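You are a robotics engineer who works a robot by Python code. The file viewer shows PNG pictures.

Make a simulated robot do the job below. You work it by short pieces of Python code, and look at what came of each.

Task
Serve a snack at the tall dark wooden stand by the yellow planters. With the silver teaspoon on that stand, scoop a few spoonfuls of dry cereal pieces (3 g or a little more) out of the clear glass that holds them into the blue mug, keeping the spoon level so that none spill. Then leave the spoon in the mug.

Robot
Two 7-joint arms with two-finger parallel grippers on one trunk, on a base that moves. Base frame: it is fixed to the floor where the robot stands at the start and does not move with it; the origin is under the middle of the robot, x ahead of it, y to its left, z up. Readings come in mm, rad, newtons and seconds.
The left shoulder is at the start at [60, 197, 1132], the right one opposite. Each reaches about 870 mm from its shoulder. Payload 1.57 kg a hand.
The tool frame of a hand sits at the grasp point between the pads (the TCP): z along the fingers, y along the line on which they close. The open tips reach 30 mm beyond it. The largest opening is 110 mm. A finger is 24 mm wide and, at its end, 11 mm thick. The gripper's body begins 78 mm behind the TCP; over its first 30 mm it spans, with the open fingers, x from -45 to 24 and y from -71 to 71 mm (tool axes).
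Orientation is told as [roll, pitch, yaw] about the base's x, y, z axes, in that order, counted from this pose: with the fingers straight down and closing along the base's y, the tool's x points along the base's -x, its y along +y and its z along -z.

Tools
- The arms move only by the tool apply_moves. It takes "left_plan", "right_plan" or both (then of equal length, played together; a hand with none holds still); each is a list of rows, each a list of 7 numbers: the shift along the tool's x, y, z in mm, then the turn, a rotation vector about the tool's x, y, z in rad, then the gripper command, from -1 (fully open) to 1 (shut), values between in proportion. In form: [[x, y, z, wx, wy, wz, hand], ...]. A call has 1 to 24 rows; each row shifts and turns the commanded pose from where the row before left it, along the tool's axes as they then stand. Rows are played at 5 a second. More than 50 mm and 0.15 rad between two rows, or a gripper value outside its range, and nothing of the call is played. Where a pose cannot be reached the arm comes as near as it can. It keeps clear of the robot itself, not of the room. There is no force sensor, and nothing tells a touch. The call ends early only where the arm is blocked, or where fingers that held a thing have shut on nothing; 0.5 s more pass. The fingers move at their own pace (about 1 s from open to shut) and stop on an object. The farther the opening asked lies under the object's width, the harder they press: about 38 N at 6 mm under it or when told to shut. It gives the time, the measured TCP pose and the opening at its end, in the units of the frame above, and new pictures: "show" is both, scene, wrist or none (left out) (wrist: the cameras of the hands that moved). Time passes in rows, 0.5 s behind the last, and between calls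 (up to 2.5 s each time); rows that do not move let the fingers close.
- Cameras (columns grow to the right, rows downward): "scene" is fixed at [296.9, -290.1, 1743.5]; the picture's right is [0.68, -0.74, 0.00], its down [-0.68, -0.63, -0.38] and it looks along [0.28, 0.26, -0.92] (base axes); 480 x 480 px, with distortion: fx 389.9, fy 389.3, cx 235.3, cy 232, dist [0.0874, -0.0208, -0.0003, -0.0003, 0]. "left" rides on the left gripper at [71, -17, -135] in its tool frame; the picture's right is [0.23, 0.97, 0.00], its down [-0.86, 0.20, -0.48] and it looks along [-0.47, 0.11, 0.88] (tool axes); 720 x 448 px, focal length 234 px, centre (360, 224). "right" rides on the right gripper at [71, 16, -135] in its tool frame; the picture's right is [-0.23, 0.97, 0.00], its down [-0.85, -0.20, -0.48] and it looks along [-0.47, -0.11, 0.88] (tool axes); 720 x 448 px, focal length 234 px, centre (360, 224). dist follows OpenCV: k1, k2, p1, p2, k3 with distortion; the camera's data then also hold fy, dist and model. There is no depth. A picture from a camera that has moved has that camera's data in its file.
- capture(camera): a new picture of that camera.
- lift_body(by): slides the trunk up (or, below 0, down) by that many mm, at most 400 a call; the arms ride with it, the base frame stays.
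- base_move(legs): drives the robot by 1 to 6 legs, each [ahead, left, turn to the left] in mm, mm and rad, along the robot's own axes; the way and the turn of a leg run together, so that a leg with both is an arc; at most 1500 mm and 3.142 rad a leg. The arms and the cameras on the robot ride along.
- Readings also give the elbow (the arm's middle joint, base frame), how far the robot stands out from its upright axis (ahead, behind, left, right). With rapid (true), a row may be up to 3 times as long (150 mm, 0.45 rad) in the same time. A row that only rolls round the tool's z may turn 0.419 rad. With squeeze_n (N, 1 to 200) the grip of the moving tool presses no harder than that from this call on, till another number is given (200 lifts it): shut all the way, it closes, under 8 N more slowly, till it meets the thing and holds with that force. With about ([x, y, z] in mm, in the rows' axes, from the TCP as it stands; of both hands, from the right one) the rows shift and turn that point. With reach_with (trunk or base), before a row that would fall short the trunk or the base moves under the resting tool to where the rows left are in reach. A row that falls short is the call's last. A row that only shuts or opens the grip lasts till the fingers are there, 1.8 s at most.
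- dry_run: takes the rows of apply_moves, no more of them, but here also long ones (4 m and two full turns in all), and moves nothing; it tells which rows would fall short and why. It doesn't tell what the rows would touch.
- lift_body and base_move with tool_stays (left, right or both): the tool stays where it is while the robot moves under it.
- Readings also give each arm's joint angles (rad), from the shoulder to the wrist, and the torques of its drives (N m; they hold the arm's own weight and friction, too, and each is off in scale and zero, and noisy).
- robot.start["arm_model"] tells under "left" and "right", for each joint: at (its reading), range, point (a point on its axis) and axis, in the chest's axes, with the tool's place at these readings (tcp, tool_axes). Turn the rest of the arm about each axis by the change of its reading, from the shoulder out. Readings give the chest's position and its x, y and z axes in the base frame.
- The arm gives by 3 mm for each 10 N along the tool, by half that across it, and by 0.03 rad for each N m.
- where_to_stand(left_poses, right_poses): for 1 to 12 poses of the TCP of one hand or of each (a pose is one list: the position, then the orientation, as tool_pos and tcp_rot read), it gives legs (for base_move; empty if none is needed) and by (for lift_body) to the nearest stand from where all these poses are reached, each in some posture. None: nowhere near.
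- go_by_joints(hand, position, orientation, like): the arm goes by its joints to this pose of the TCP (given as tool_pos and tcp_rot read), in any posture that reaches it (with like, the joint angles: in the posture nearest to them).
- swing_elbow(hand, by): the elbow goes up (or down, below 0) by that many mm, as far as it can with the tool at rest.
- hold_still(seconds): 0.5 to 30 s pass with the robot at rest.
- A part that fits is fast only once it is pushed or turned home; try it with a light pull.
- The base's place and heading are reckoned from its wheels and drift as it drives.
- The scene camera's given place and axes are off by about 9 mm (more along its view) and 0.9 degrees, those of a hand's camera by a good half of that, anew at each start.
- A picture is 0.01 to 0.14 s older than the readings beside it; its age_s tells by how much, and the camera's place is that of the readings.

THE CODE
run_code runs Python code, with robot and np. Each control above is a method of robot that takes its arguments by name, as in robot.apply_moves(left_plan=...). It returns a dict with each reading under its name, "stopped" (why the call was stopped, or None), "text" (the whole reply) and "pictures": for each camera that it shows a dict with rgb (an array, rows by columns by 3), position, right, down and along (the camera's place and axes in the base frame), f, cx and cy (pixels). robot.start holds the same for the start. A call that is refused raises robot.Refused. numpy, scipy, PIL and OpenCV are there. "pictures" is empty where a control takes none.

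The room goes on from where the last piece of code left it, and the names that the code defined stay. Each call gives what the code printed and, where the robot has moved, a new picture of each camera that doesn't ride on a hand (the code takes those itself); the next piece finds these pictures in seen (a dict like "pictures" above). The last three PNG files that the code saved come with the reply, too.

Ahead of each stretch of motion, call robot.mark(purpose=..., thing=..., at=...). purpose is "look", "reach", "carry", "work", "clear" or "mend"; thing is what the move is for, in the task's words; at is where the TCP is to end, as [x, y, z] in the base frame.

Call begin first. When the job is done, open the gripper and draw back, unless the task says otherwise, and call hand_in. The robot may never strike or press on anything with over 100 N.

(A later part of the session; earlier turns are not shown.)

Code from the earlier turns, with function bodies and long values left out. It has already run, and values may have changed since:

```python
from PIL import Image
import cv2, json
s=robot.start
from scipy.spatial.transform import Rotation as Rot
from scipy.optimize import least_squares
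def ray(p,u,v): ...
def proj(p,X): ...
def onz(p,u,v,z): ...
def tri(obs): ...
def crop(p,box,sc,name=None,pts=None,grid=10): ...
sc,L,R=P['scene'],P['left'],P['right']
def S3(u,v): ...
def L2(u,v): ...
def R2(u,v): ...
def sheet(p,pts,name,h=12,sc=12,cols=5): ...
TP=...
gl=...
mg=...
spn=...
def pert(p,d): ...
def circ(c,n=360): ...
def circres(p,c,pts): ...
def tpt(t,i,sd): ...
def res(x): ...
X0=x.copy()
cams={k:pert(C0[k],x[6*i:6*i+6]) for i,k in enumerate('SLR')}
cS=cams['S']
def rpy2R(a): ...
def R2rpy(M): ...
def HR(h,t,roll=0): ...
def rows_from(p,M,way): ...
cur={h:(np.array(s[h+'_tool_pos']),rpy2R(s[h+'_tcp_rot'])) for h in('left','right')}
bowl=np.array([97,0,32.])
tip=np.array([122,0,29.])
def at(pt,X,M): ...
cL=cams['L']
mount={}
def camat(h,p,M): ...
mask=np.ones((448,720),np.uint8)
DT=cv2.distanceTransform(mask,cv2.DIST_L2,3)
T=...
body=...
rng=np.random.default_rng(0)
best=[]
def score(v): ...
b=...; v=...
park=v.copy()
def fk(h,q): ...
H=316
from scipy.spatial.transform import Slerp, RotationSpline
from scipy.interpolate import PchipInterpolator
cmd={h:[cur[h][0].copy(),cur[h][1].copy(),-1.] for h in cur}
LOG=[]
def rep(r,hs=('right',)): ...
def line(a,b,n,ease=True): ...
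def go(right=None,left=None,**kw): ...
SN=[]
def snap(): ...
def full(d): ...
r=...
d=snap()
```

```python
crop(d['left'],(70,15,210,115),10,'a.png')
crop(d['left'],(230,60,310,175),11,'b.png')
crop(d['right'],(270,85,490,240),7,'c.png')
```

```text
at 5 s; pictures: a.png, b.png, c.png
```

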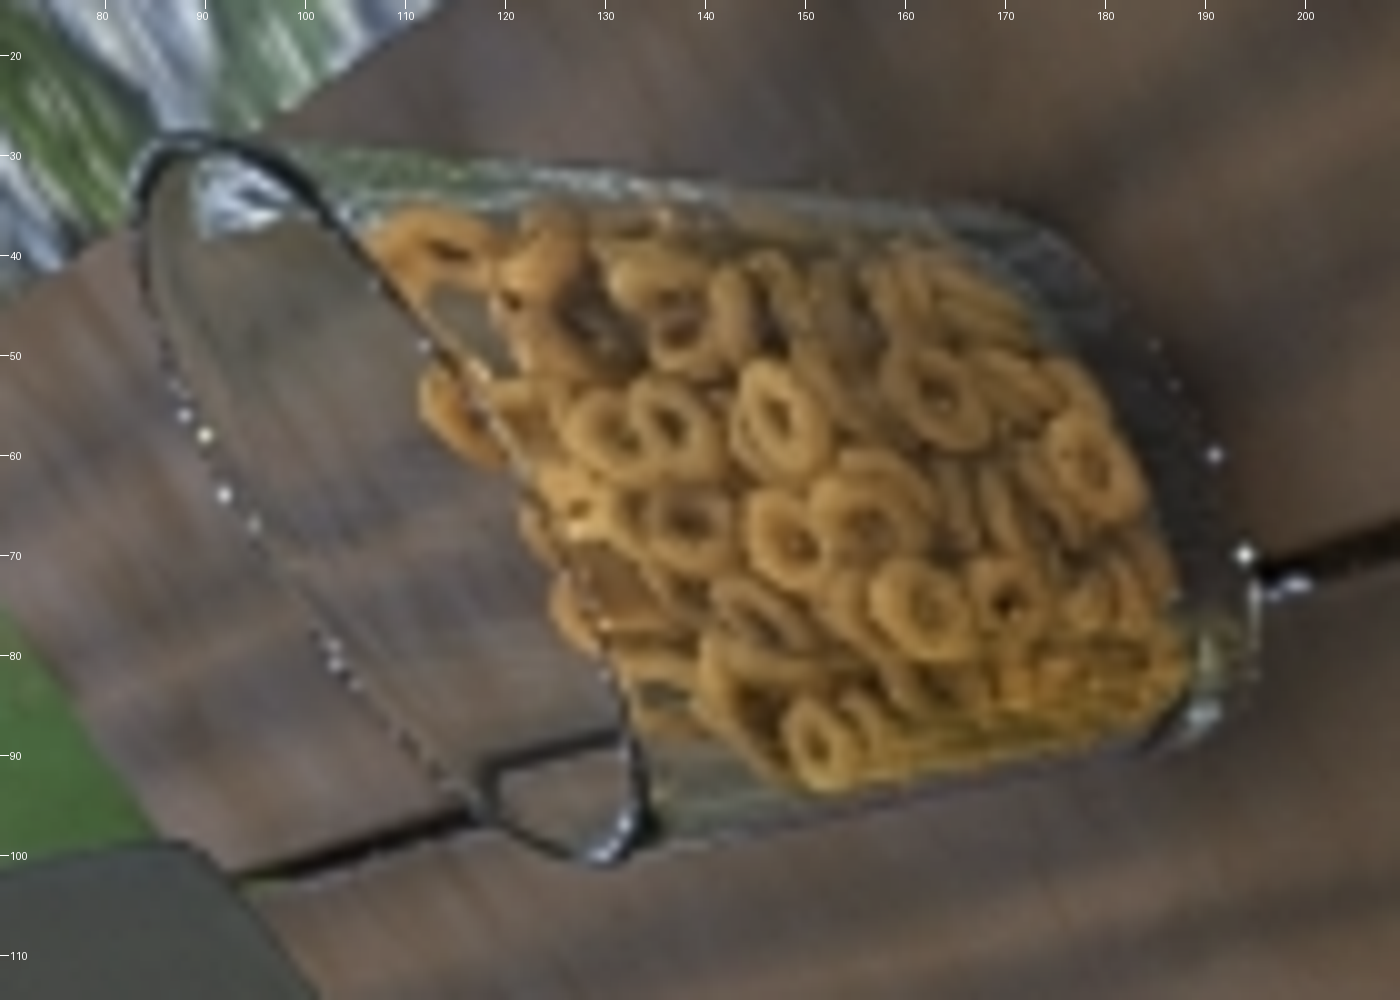

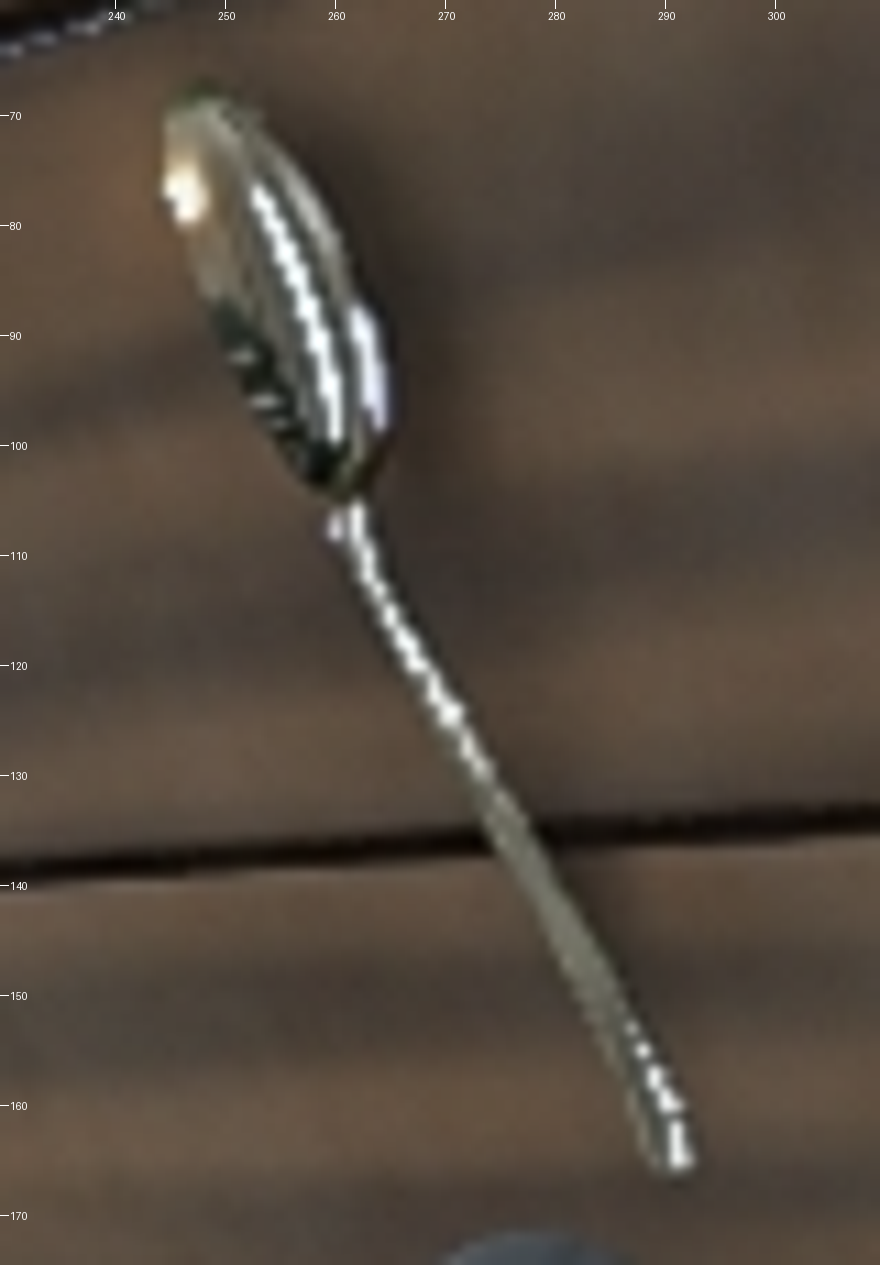

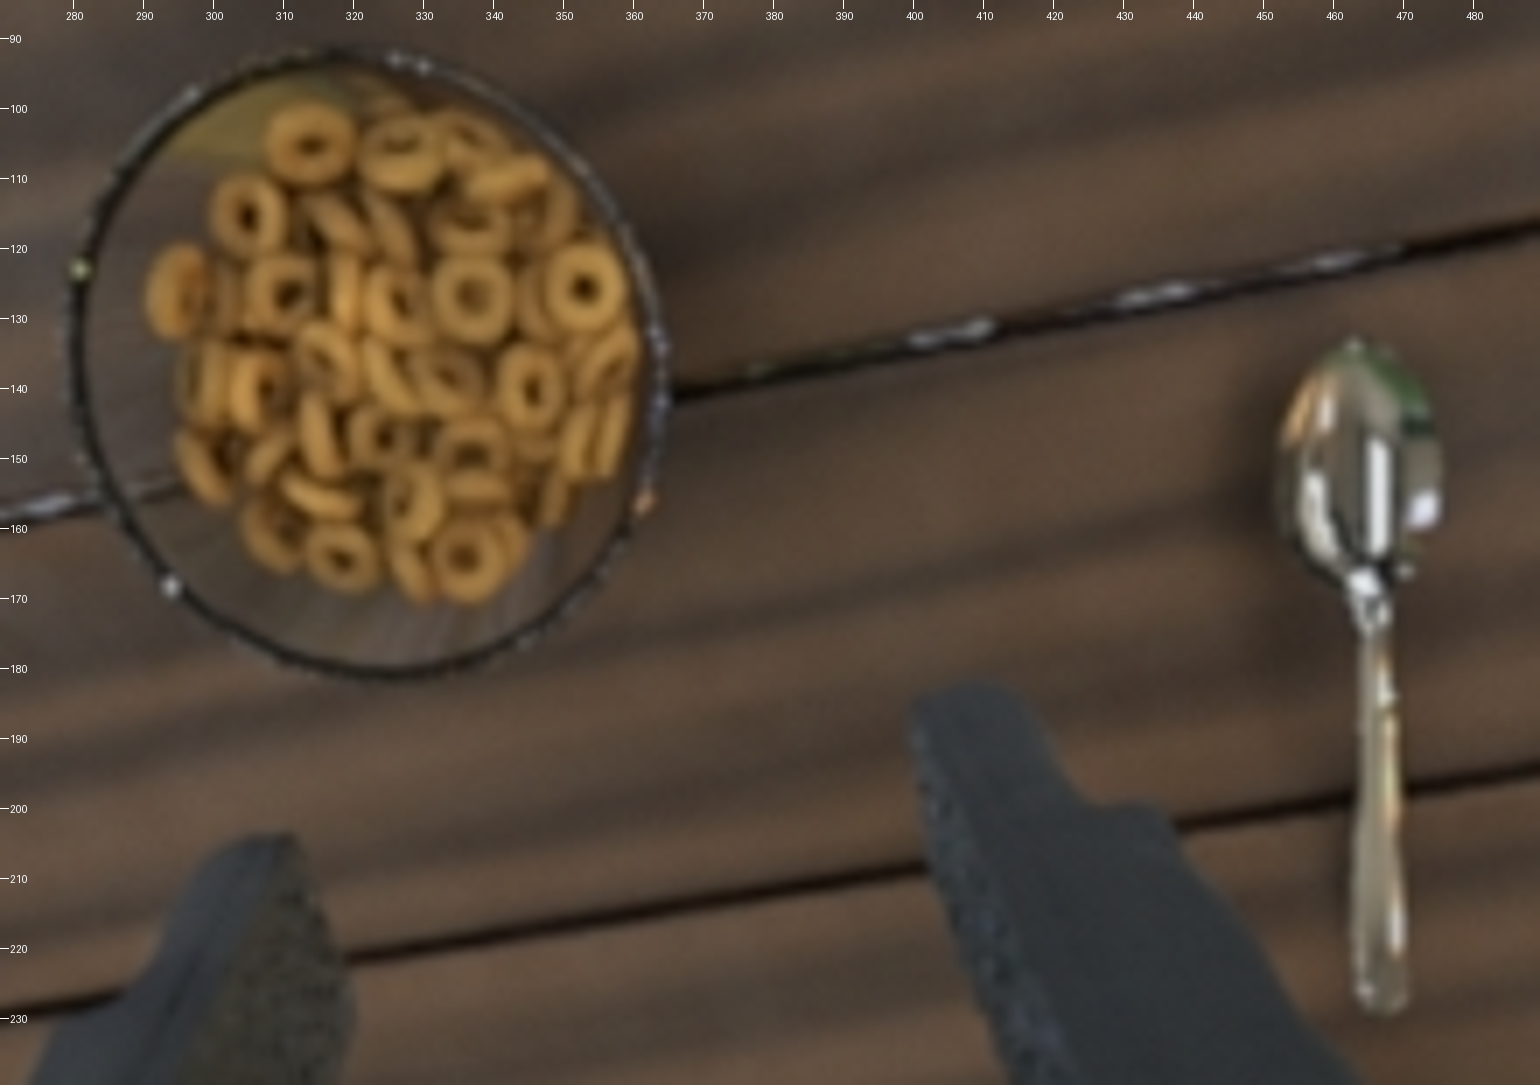

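```python
def spline(keys,n,ease=True,ts=None):
    P_=np.array([k[0] for k in keys],float);Rs=Rot.from_matrix([k[1] for k in keys]);G=[k[2] for k in keys]
    if ts is None:
        dl=np.linalg.norm(np.diff(P_,axis=0),axis=1)+250*(Rs[:-1].inv()*Rs[1:]).magnitude();ts=np.r_[0,np.cumsum(dl)]
    ts=np.array(ts,float)/ts[-1];u=np.arange(1,n+1)/n
    if ease:u=.35*u+.65*(3*u*u-2*u**3)
    u=np.minimum(u,1);pp=PchipInterpolator(ts,P_);sl=Slerp(ts,Rs)
    return [(pp(k),sl(k).as_matrix(),float(np.interp(k,ts,G))) for k in u]
r=go(right=spline([cmd['right'],((515,70,890),HR(184,6),.2),((552,114,815),HR(184.6,7),.4)],8))
d=snap();full(d)
```

```text
right t 7.4 stop None pos [552.1, 115.5, 816.5] cmd [552. 114. 815.] rot [0.004, 0.126, 0.083] cmd [0.    0.122 0.08 ] open 31.8
   q [-0.468, 1.216, 0.218, 0.7, -0.148, 1.344, 0.515] tau [0.19, -21.36, 2.05, -6.16, 0.09, 0.03, -0.02] chest [3.5, 2.0, 1051.2]
snap 1
at 7 s; pictures: scene, l.png, r.png
```

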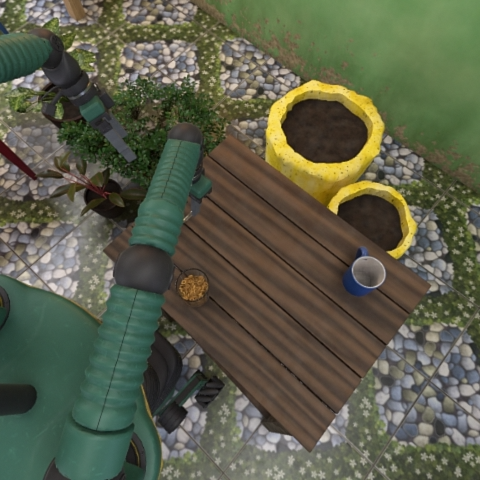

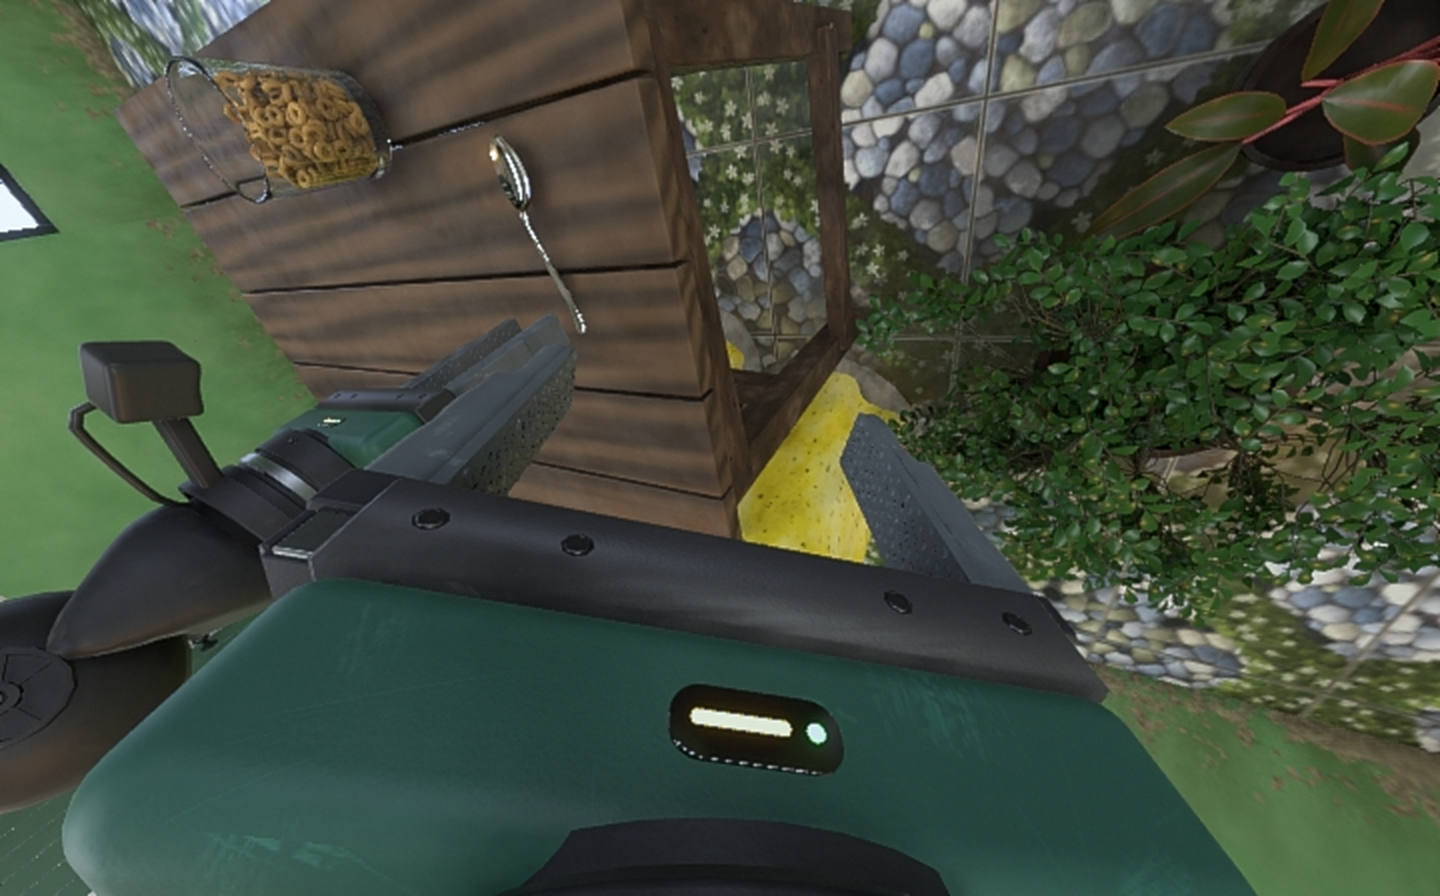

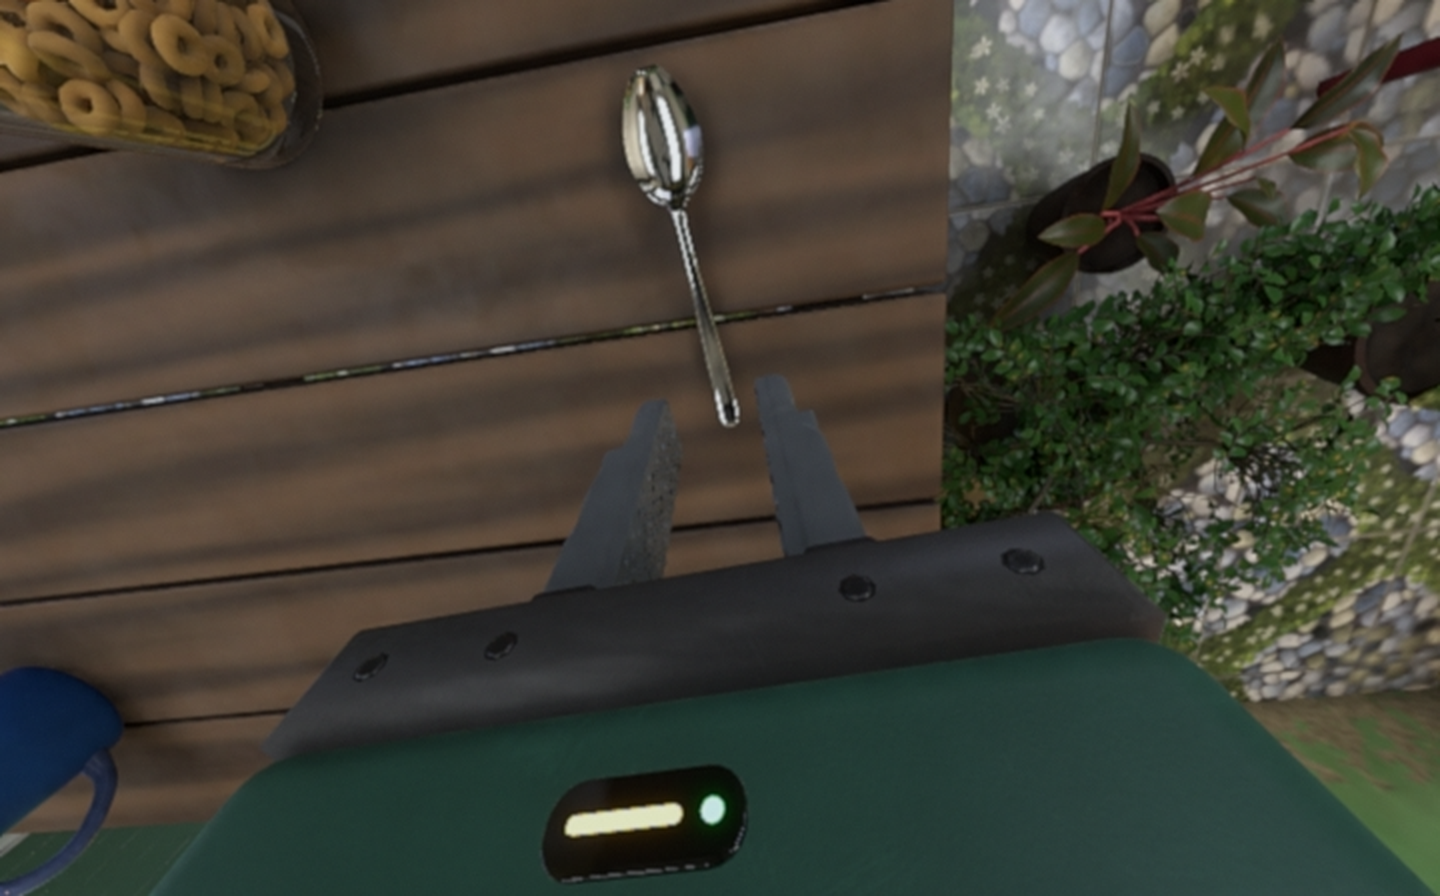

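```python
L1=SN[0]['left'];R1=SN[0]['right'];R2_=SN[1]['right']
def sheet2(items,name,h=12,sc=12,cols=5):
    rows=(len(items)+cols-1)//cols
    W=Image.new('RGB',(cols*2*h*sc,rows*2*h*sc))
    for i,(p,u,v) in enumerate(items):
        u=int(round(u));v=int(round(v))
        W.paste(crop(p,(u-h,v-h,u+h,v+h),sc,grid=5),((i%cols)*2*h*sc,(i//cols)*2*h*sc))
    W.save(name)
sheet2([(L1,a/2,b/2) for a,b in[(636,73),(676,263),(702,398),(723,497),(116,108),(243,293),(292,363)]]+[(R1,a/2,b/2) for a,b in[(1137,2),(1106,212),(1080,374),(1060,498),(104,402),(200,514),(270,607)]]+[(R2_,a/2,b/2) for a,b in[(946,288),(940,501)]],'a.png')
crop(R2_,(295,25,410,235),6,'b.png')
crop(L1,(130,190,205,250),14,'c.png')
```

```text
at 7 s; pictures: a.png, b.png, c.png
```

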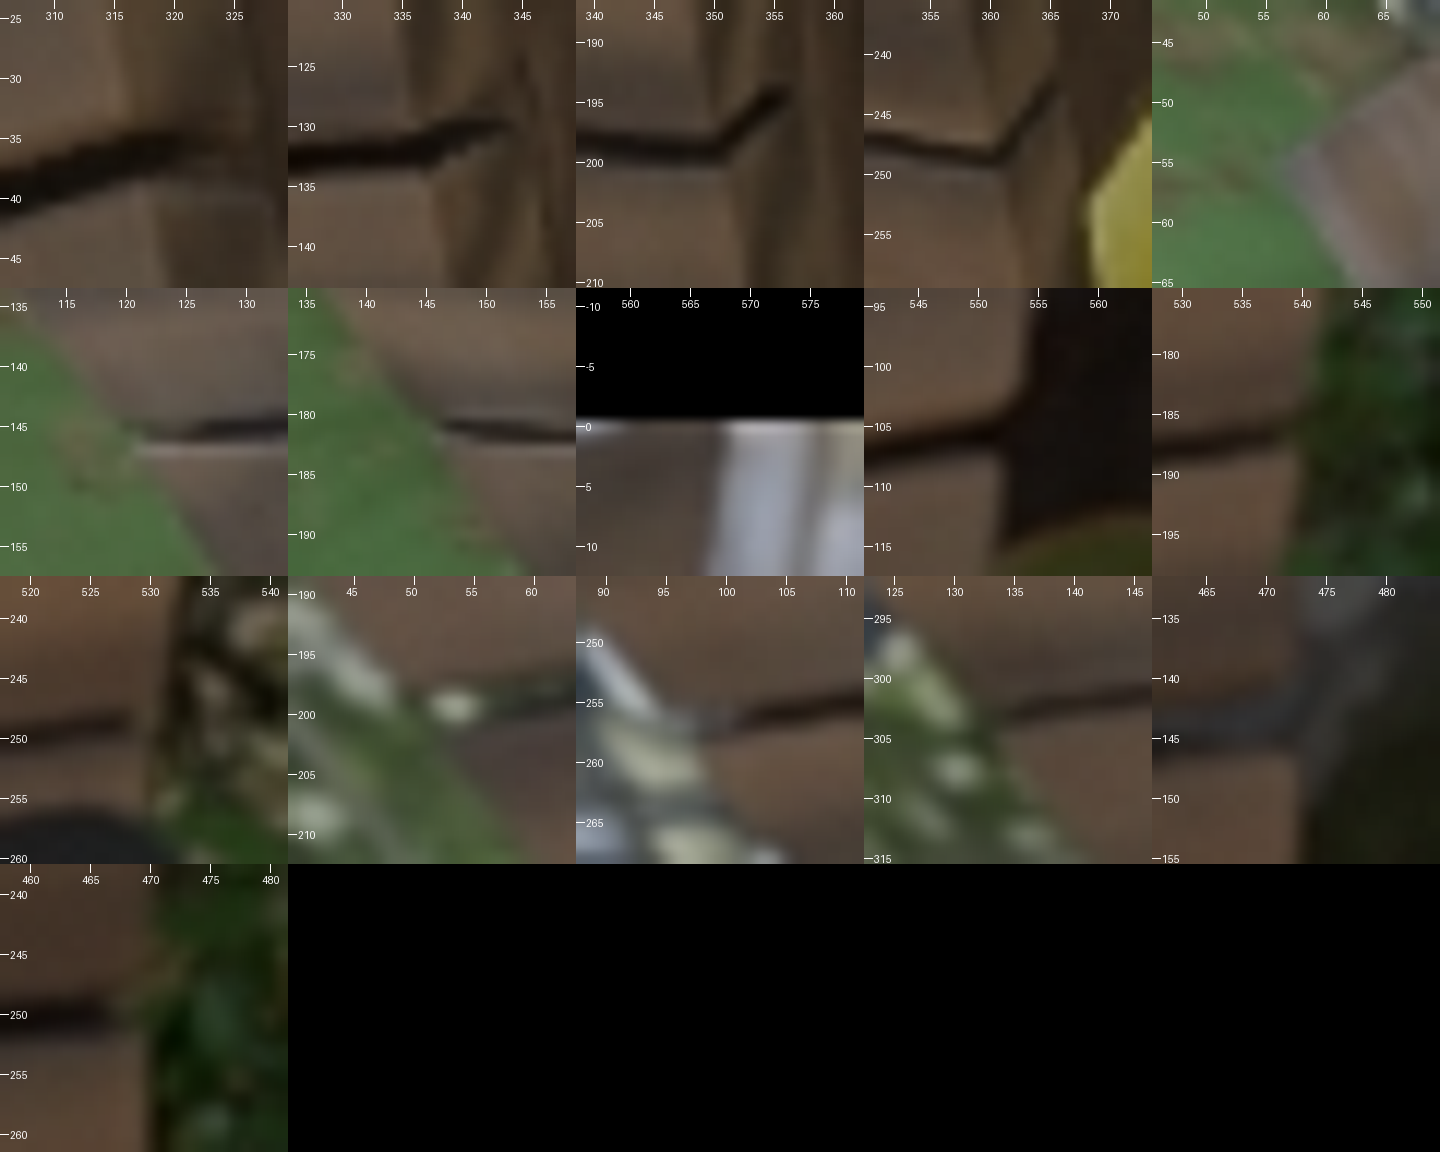

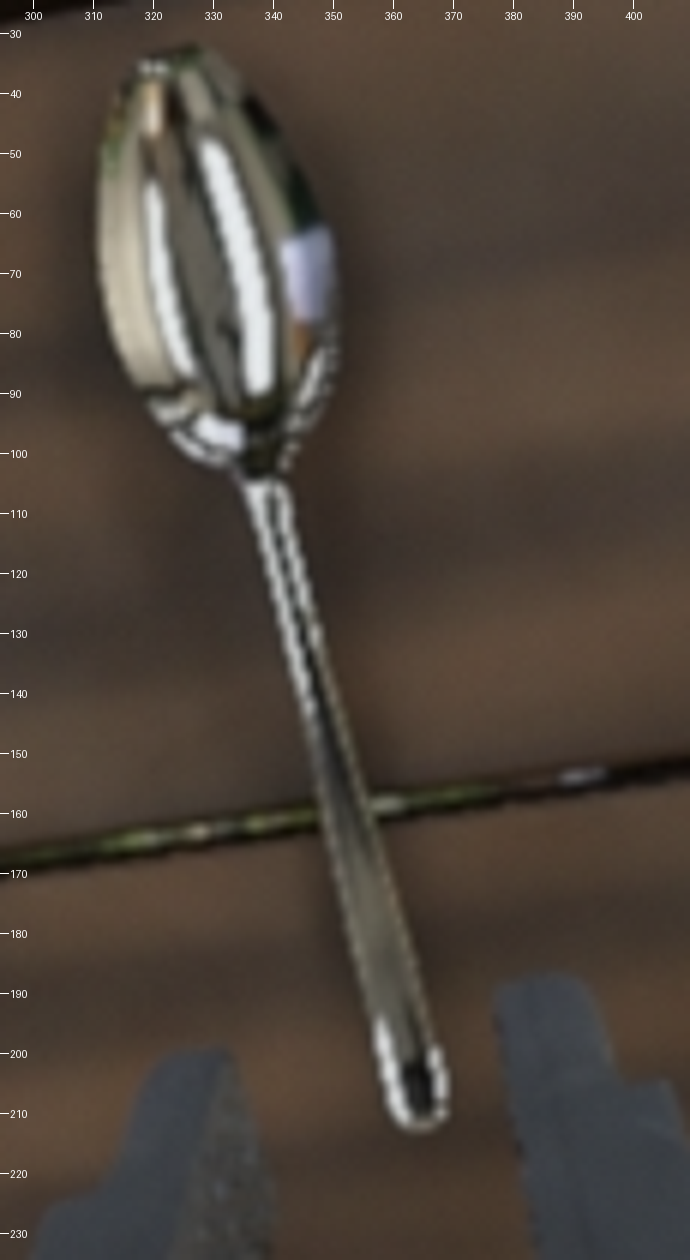

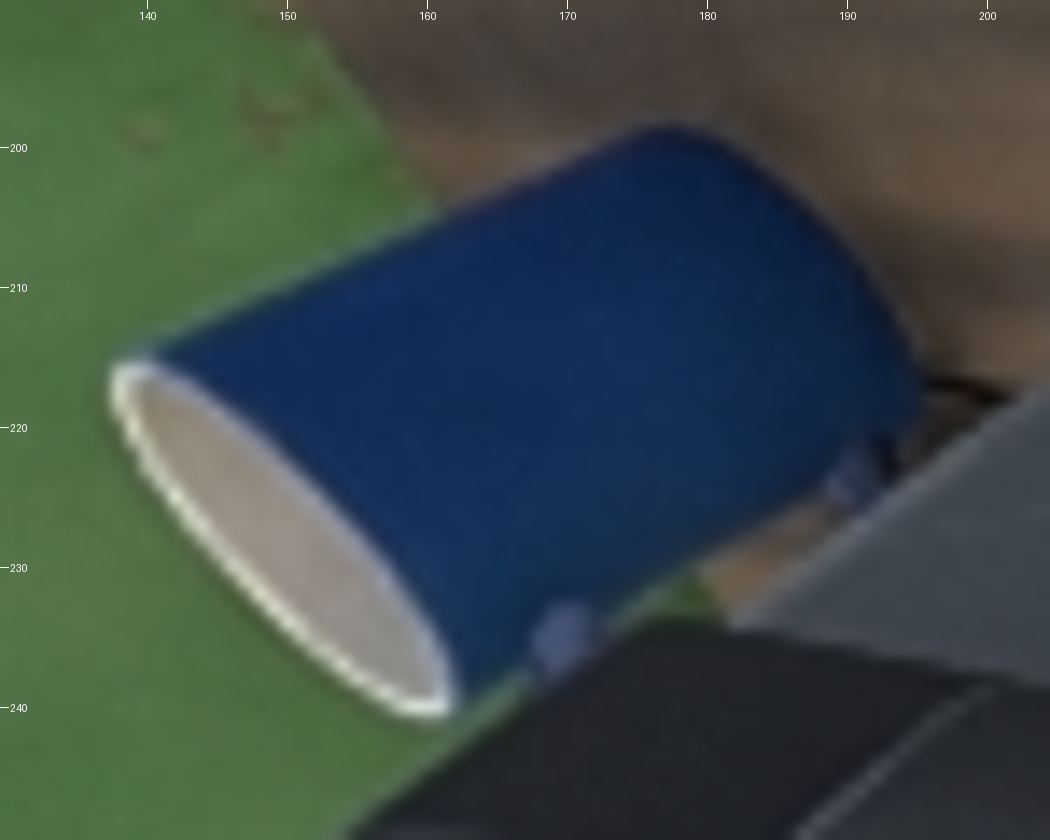

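```python
def cp(x0,y0,k,pts):return [(x0+x/k-.5,y0+y/k-.5) for x,y in pts]
V={'S':(sc,0),'L':(L,1),'R':(R,2),'L1':(L1,1),'R1':(R1,2),'R2':(R2_,2)}
TP['L1']={(1,0):(316.5,36.3),(2,0):(336.3,132),(3,0):(350.3,198.7),(4,0):(360.5,248.7),(0,1):(56,55.5),(2,1):(120,146),(3,1):(145,180.7)}
TP['R1']={(1,0):(553,105.5),(2,0):(540.3,186.7),(3,0):(530.3,248.5),(1,1):(50.7,200.3),(2,1):(96.7,257),(3,1):(132.5,303.3)}
TP['R2']={(2,0):(472.6,143.7),(3,0):(470,249.7)}
gl['L1']=cp(70,15,10,[(195,143),(280,170),(380,275),(480,400),(560,520),(605,630),(638,790),(600,857),(490,820),(410,745),(335,655),(225,495),(185,412),(143,270),(145,185)])
gl['R1']=cp(270,85,7,[(340,52),(430,66),(540,135),(620,240),(660,350),(645,500),(580,600),(490,660),(390,673),(270,650),(172,585),(105,490),(76,350),(82,265),(125,160),(195,95)])
mg['L1']=cp(130,190,14,[(130,370),(200,400),(300,485),(390,585),(445,680),(425,708),(345,665),(260,590),(175,495),(122,405)])
spn['tip'].update({'L1':cp(230,60,11,[(185,90)])[0],'R1':cp(270,85,7,[(1362,339)])[0],'R2':cp(295,25,6,[(170,48)])[0]})
spn['end'].update({'L1':cp(230,60,11,[(675,1174)])[0],'R1':cp(270,85,7,[(1383,1016)])[0],'R2':cp(295,25,6,[(423,1132)])[0]})
spn['neck']={'L1':cp(230,60,11,[(345,500)])[0],'R1':cp(270,85,7,[(1370,595)])[0],'R2':cp(295,25,6,[(263,476)])[0]}
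def pertc(p,dm,dw=np.zeros(6)):
    B=np.stack([p['right'],p['down'],p['along']],1)
    return pert(pert(p,np.r_[B@dm[:3],B@dm[3:]]),dw)
def getc(x):
    return {k:pertc(p,x[6*i:6*i+6],x[45+6*j:51+6*j]) for j,(k,(p,i)) in enumerate(V.items())}
def res(x):
    cams=getc(x);t=x[18:28];g=x[28:32];m=x[32:36];r=[]
    for k in V:
        for (i,sd),uv in TP.get(k,{}).items(): r+=list((proj(cams[k],tpt(t,i,sd))[0]-uv)/.6)
        if k in gl:r+=list(circres(cams[k],g,gl[k])/.5)
        if k in mg:r+=list(circres(cams[k],m,mg[k])/.5)
        for j,n in enumerate(('tip','end','neck')):
            if k in spn[n]:r+=list((proj(cams[k],x[36+3*j:39+3*j])[0]-spn[n][k])/.7)
    for i,f in enumerate([1,.55,.55]):
        r+=list(x[6*i:6*i+3]/(6*f))+list(x[6*i+3:6*i+6]/(.0095*f))
    r+=list((x[45:].reshape(-1,6)/[1,1,1,.002,.002,.002]).ravel())
    return np.array(r)
x0=np.r_[np.zeros(18),X0[18:42],478,108,748,np.zeros(6*len(V))]
o=least_squares(res,x0,x_scale='jac');x=o.x;X1=x.copy()
sd=np.sqrt(np.diag(np.linalg.inv(o.jac.T@o.jac)))
print(o.cost*2,len(o.fun));print(x[:18].reshape(3,6));print(x[45:].reshape(-1,6))
for a,b in[(18,28),(28,32),(32,36),(36,39),(39,42),(42,45)]:print(x[a:b],sd[a:b])
cams=getc(x);zt=x[18];tipw=x[36:39];endw=x[39:42]
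ax=(endw-tipw)*[1,1,0];ax/=np.linalg.norm(ax);nrm=np.cross([0,0,1],ax);print('heading',np.degrees(np.arctan2(ax[1],ax[0]))+180)
def onplane(p,uv,P0,n):
    o,dd=ray(p,*uv);return o+dd*((P0-o)@n)/(dd@n)
prof=[]
for uv in cp(230,60,11,[(185,90),(345,500),(358,550),(385,620),(440,715),(480,785),(520,855),(560,925),(600,1000),(640,1085),(675,1174)]):
    X=onplane(cams['L1'],uv,tipw,nrm);prof.append([(X-tipw)@ax,X[2]-zt])
prof=np.array(prof);print(prof.round(1).tolist())
for a,b,z in[((100,290),(338,250),12),((262,560),(302,552),15),((312,760),(362,750),11),((338,900),(400,890),7),((368,1020),(435,1010),4),((385,1090),(450,1080),2)]:
    A,B=[onz(cams['R2'],*u,zt+z) for u in cp(295,25,6,[a,b])];print('s',round((A-tipw)@ax),'w',round((B-A)@nrm,1),'c',round(((A+B)/2-tipw)@nrm,1))
for k in SN:
    M=rpy2R(k['r']['right_tcp_rot']);print(M.T@(k['right']['position']-k['r']['right_tool_pos']),k['cmd'][1].T@(k['right']['position']-k['cmd'][0]))
```

```text
122.91215831238375 268
[[-5.732 -1.94   9.46  -0.011  0.002  0.008]
 [ 0.458  2.034 -5.579  0.009  0.001  0.002]
 [-1.381 -1.119  1.568  0.006 -0.002 -0.006]]
[[ 0.003  0.219 -0.222 -0.     0.    -0.   ]
 [ 0.349 -0.252  0.973  0.001  0.001  0.001]
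 [-0.27   0.333  0.137 -0.     0.001 -0.   ]
 [-0.26   0.162 -0.601 -0.    -0.    -0.001]
 [ 0.659 -0.197  0.442  0.    -0.001  0.002]
 [-0.48  -0.263 -0.73  -0.     0.001 -0.001]]
[ 742.161    0.001  214.37  -482.886  315.529  414.682  516.821  618.979  720.832  818.984] [2.065 0.002 2.285 2.85  2.239 2.171 2.173 2.235 2.438 2.615]
[397.539 -52.092 834.85   38.734] [2.147 1.89  1.957 0.135]
[ 699.199 -339.098  839.069   37.219] [2.552 2.259 2.111 0.229]
[426.06  104.826 755.41 ] [2.157 1.931 2.116]
[565.334 115.648 746.043] [2.184 1.952 2.258]
[471.415 107.629 755.09 ] [2.151 1.947 2.251]
heading 184.44295239416448
[[0.5, 12.8], [45.2, 13.7], [51.0, 14.9], [59.3, 15.1], [71.8, 12.4], [81.3, 10.5], [91.2, 8.4], [101.4, 6.3], [112.7, 4.5], [125.6, 3.3], [139.2, 3.3]]
s 21 w 29.8 c -0.6
s 55 w 5.3 c -0.5
s 81 w 7.1 c 0.5
s 101 w 9.2 c 0.2
s 120 w 10.3 c 0.8
s 132 w 10.3 c 0.7
[  73.259   18.036 -134.173] [  75.462   19.199 -134.335]
[  71.779   18.302 -134.373] [  71.276   19.104 -136.229]
at 7 s; pictures: none, as the robot has not moved
```

```python
Mg=HR(184.6,5)
gp=tipw+ax*122+nrm*.5;gp[2]=zt+1.2
pg=gp-30*Mg[:,2]+np.array([0,-.7,0]);print(pg)
robot.mark(purpose='reach',thing='silver teaspoon',at=pg.round().tolist())
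r=go(right=line(cmd['right'],(pg,Mg,.55),6))
d=snap()
def cR_(d):return pertc(d['right'],X1[12:18])
def cL_(d):
    c=dict(cams['L1']);c['rgb']=d['left']['rgb'];return c
def cS_(d):
    c=dict(cams['S']);c['rgb']=d['scene']['rgb'];return c
def meas(r):return np.array(r['right_tool_pos']),rpy2R(r['right_tcp_rot'])
p,M=meas(r);w=r['right_opening']/2
F=np.array([[x,y*k,30] for x in(-12,12) for y in(w,w+11) for k in(1,-1)])@M.T+p
pts=np.r_[F,[tipw,endw,X1[42:45]]]
crop(d['right'],(280,0,440,260),5,'a.png',proj(cR_(d),pts))
crop(d['left'],(235,60,330,190),10,'b.png',proj(cL_(d),pts))
```

```text
[550.261 114.285 773.247]
right t 9.0 stop None pos [548.9, 116.9, 776.1] cmd [550.3 114.3 773.2] rot [0.002, 0.09, 0.082] cmd [0.    0.087 0.08 ] open 26.1
   q [-0.471, 1.232, 0.204, 0.801, -0.161, 1.197, 0.531] tau [0.12, -19.43, 1.74, -5.5, -0.02, 0.01, 0.04] chest [3.0, 1.9, 1051.3]
snap 2
at 9 s; pictures: scene, a.png, b.png
```

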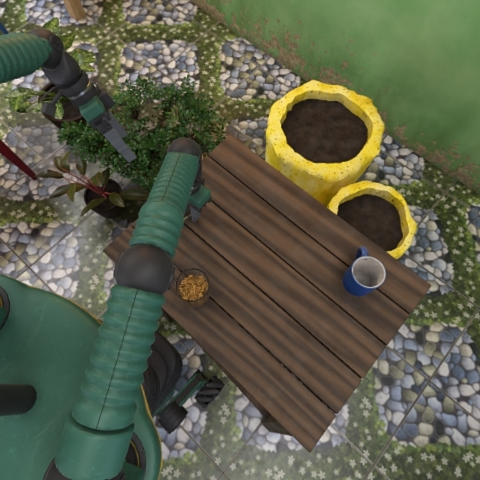

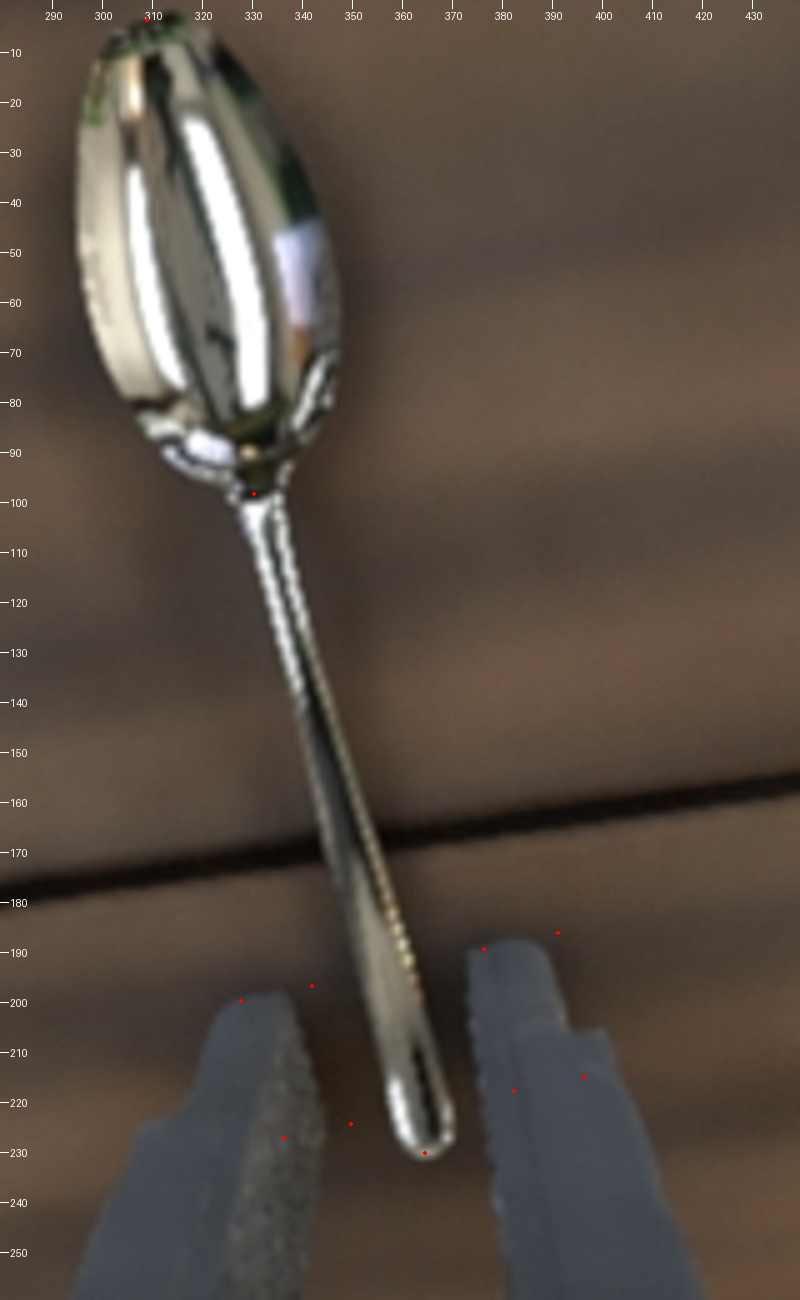

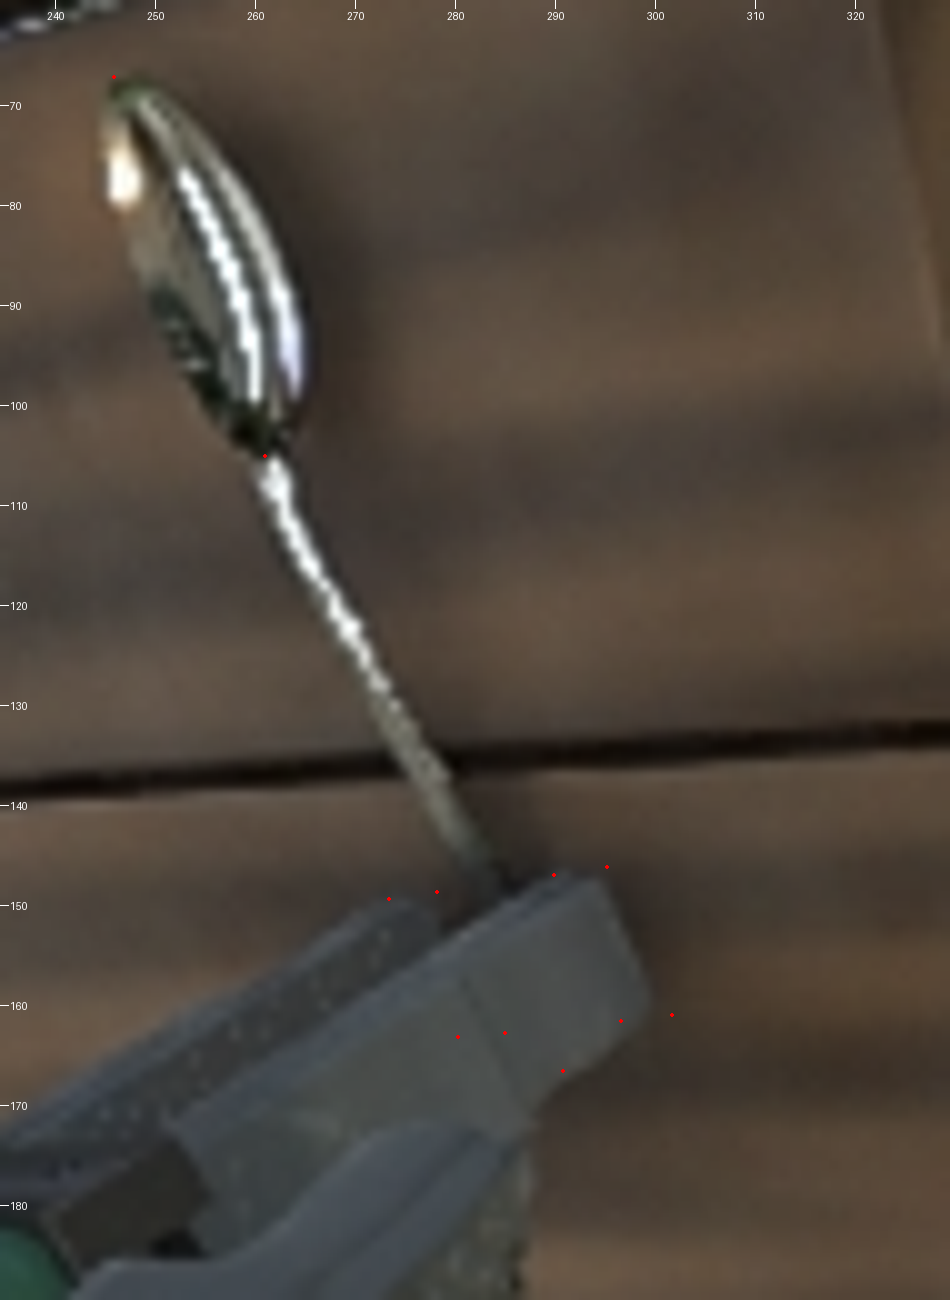

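```python
for k in SN:
    print(k['right']['position']-(k['cmd'][0]+k['cmd'][1]@[71,16,-135]), np.array(k['r']['right_tool_pos'])-k['cmd'][0], fk('right',k['r']['right_joint angles'])[0]+k['r']['chest position']-k['cmd'][0], k['left']['position'])
a,b=cR_(d),cL_(d)
print(tri([(a,373,188.7),(b,289.5,146.3)]),tri([(a,389,186.5),(b,294.5,146.5)]),tri([(a,336.5,197.5),(b,277.5,148.8)]),tri([(a,323,199.5),(b,273,148.8)]))
print(tri([(a,310,2),(b,246.3,67.5)]),tri([(a,331,98.5),(b,261,105)]),tipw,X1[42:45],zt)
crop(d['left'],(255,130,315,180),20,'b.png')
crop(d['right'],(310,170,410,260),12,'a.png')
```

```text
[-4.626  3.    -0.431] [-1.3  1.4  0.7] [-3.723  3.53   3.822] [ 455.8  397.8 1015.7]
[-0.372  3.084  1.254] [0.1 1.5 1.5] [-0.178  2.955  4.984] [ 455.8  397.6 1015.5]
[-1.304  2.695  3.078] [-1.361  2.615  2.853] [-0.531  2.411  6.124] [ 455.3  397.5 1015.8]
(array([532.8, 126.4, 745.4]), [0.2, 0.2]) (array([532.6, 138.2, 747.2]), [0.1, 0.1]) (array([536.2,  98.2, 744.5]), [0.0, 0.0]) (array([536.3,  87.6, 744. ]), [0.2, 0.2])
(array([426.1, 105.8, 756. ]), [0.4, 0.4]) (array([471.4, 108. , 755.3]), [0.1, 0.1]) [426.06  104.826 755.41 ] [471.415 107.629 755.09 ] 742.1613373361653
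at 9 s; pictures: b.png, a.png
```

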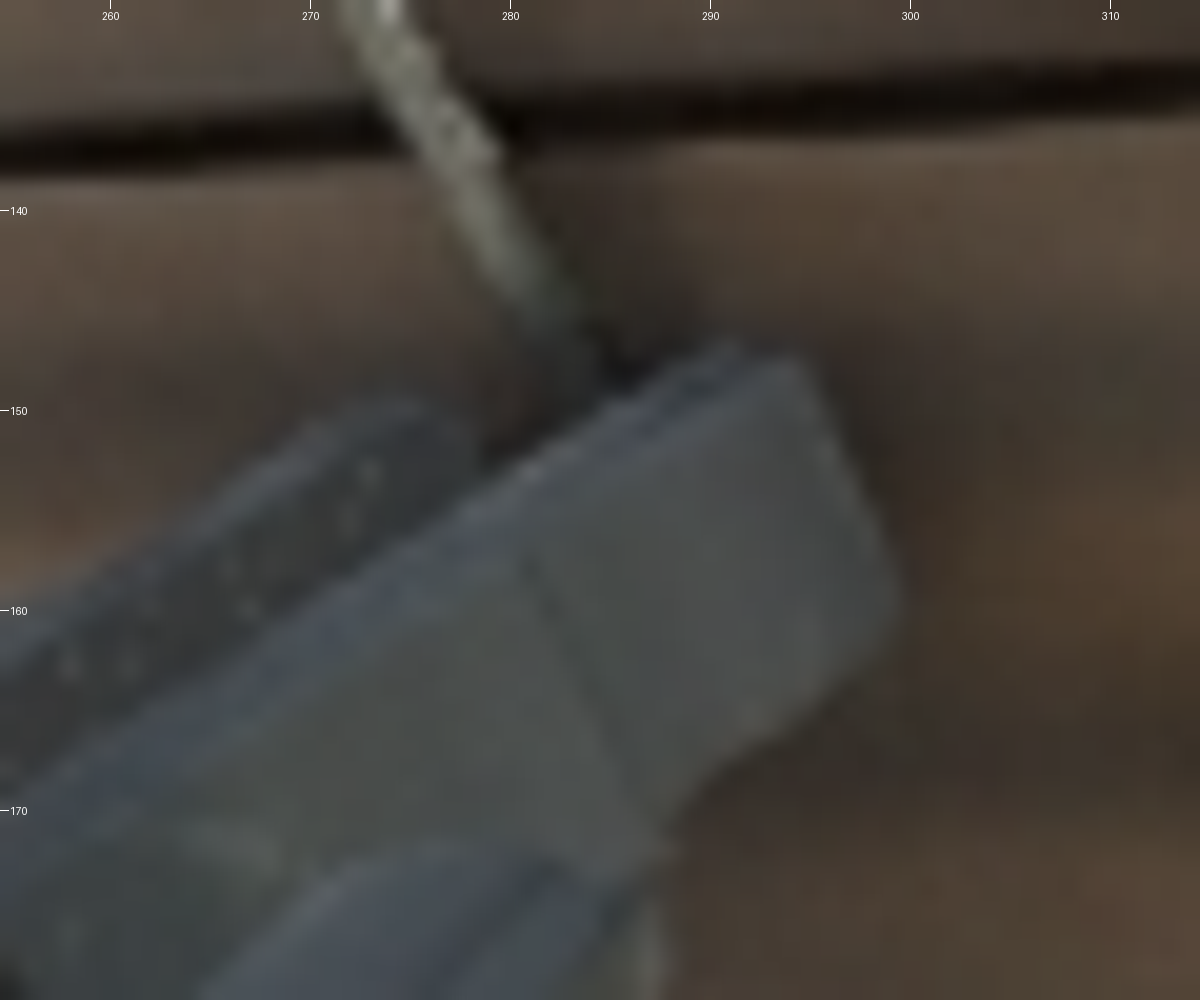

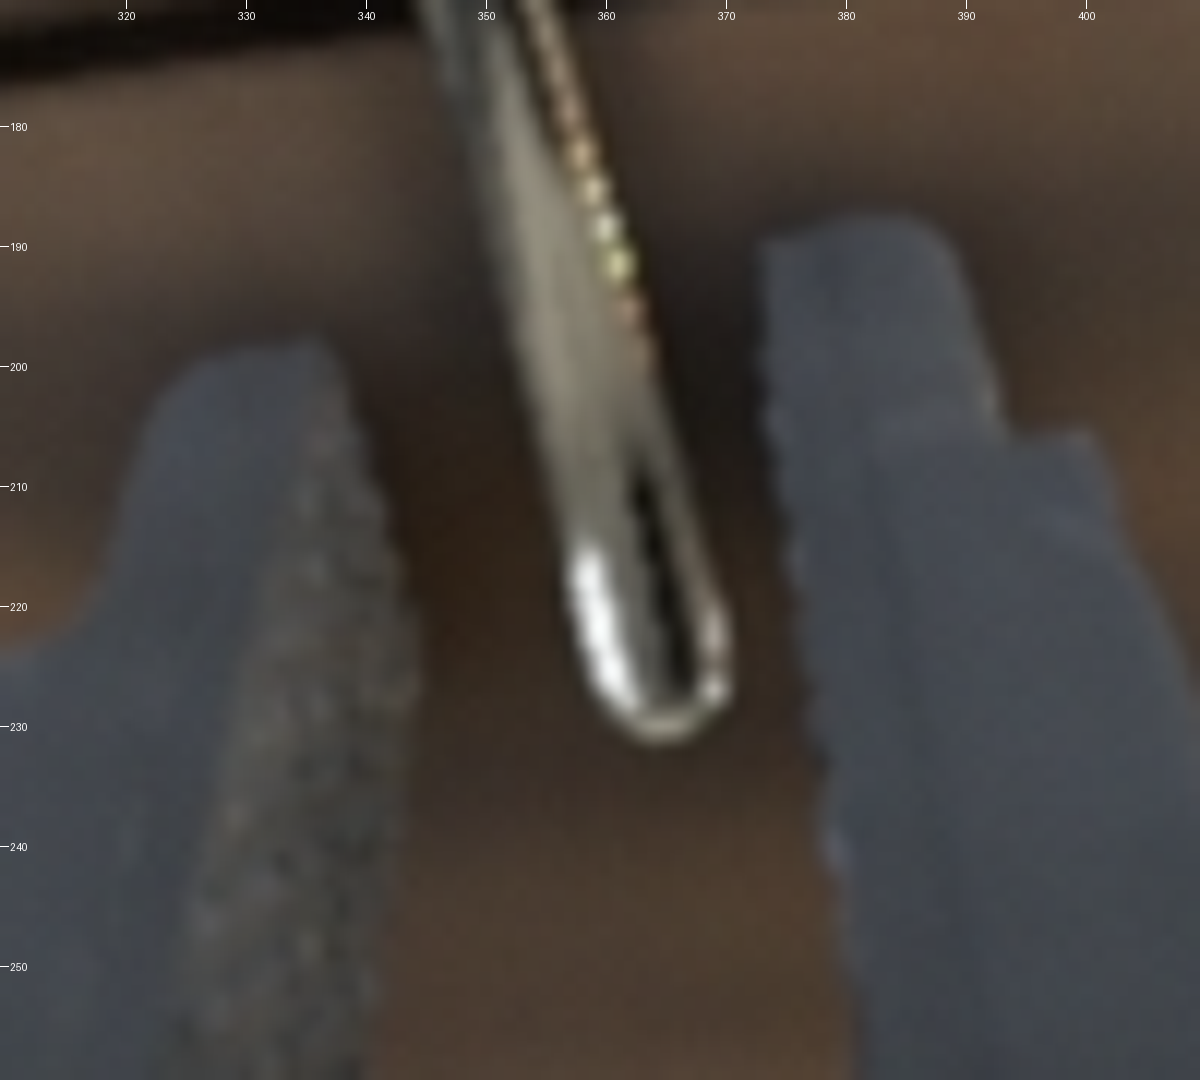

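```python
r=go(right=[(pg,Mg,1)])
d=snap()
crop(d['right'],(280,0,440,260),4,'a.png')
if r['right_opening']>5:
    robot.mark(purpose='carry',thing='silver teaspoon',at=[535,105,850])
    r=go(right=spline([cmd['right'],(pg+[0,0,25],Mg,1),((535,105,850),Mg,1)],6))
    d=snap()
    crop(d['right'],(280,0,440,260),4,'b.png')
    crop(d['left'],(130,30,330,200),7,'c.png')
```

```text
right t 9.5 stop None pos [548.6, 117.2, 776.1] cmd [550.3 114.3 773.2] rot [0.002, 0.09, 0.082] cmd [0.    0.087 0.08 ] open 8.3
   q [-0.471, 1.23, 0.204, 0.805, -0.161, 1.196, 0.531] tau [0.9, -18.41, 1.5, -4.72, -0.14, 0.06, -0.05] chest [2.6, 1.7, 1050.5]
snap 3
right t 11.0 stop stopped in row 6 (right hand): the held thing left the tool; the commanded pose is now the measured one pos [537.5, 108.4, 847.7] cmd [535. 105. 850.] rot [0.002, 0.09, 0.082] cmd [0.    0.087 0.08 ] open 0.0
   q [-0.456, 1.033, 0.211, 0.955, -0.145, 1.241, 0.541] tau [-0.11, -19.17, 2.0, -6.42, 0.07, 0.12, -0.04] chest [3.0, 1.5, 1050.4]
snap 4
at 11 s; pictures: scene, a.png, b.png, c.png
```

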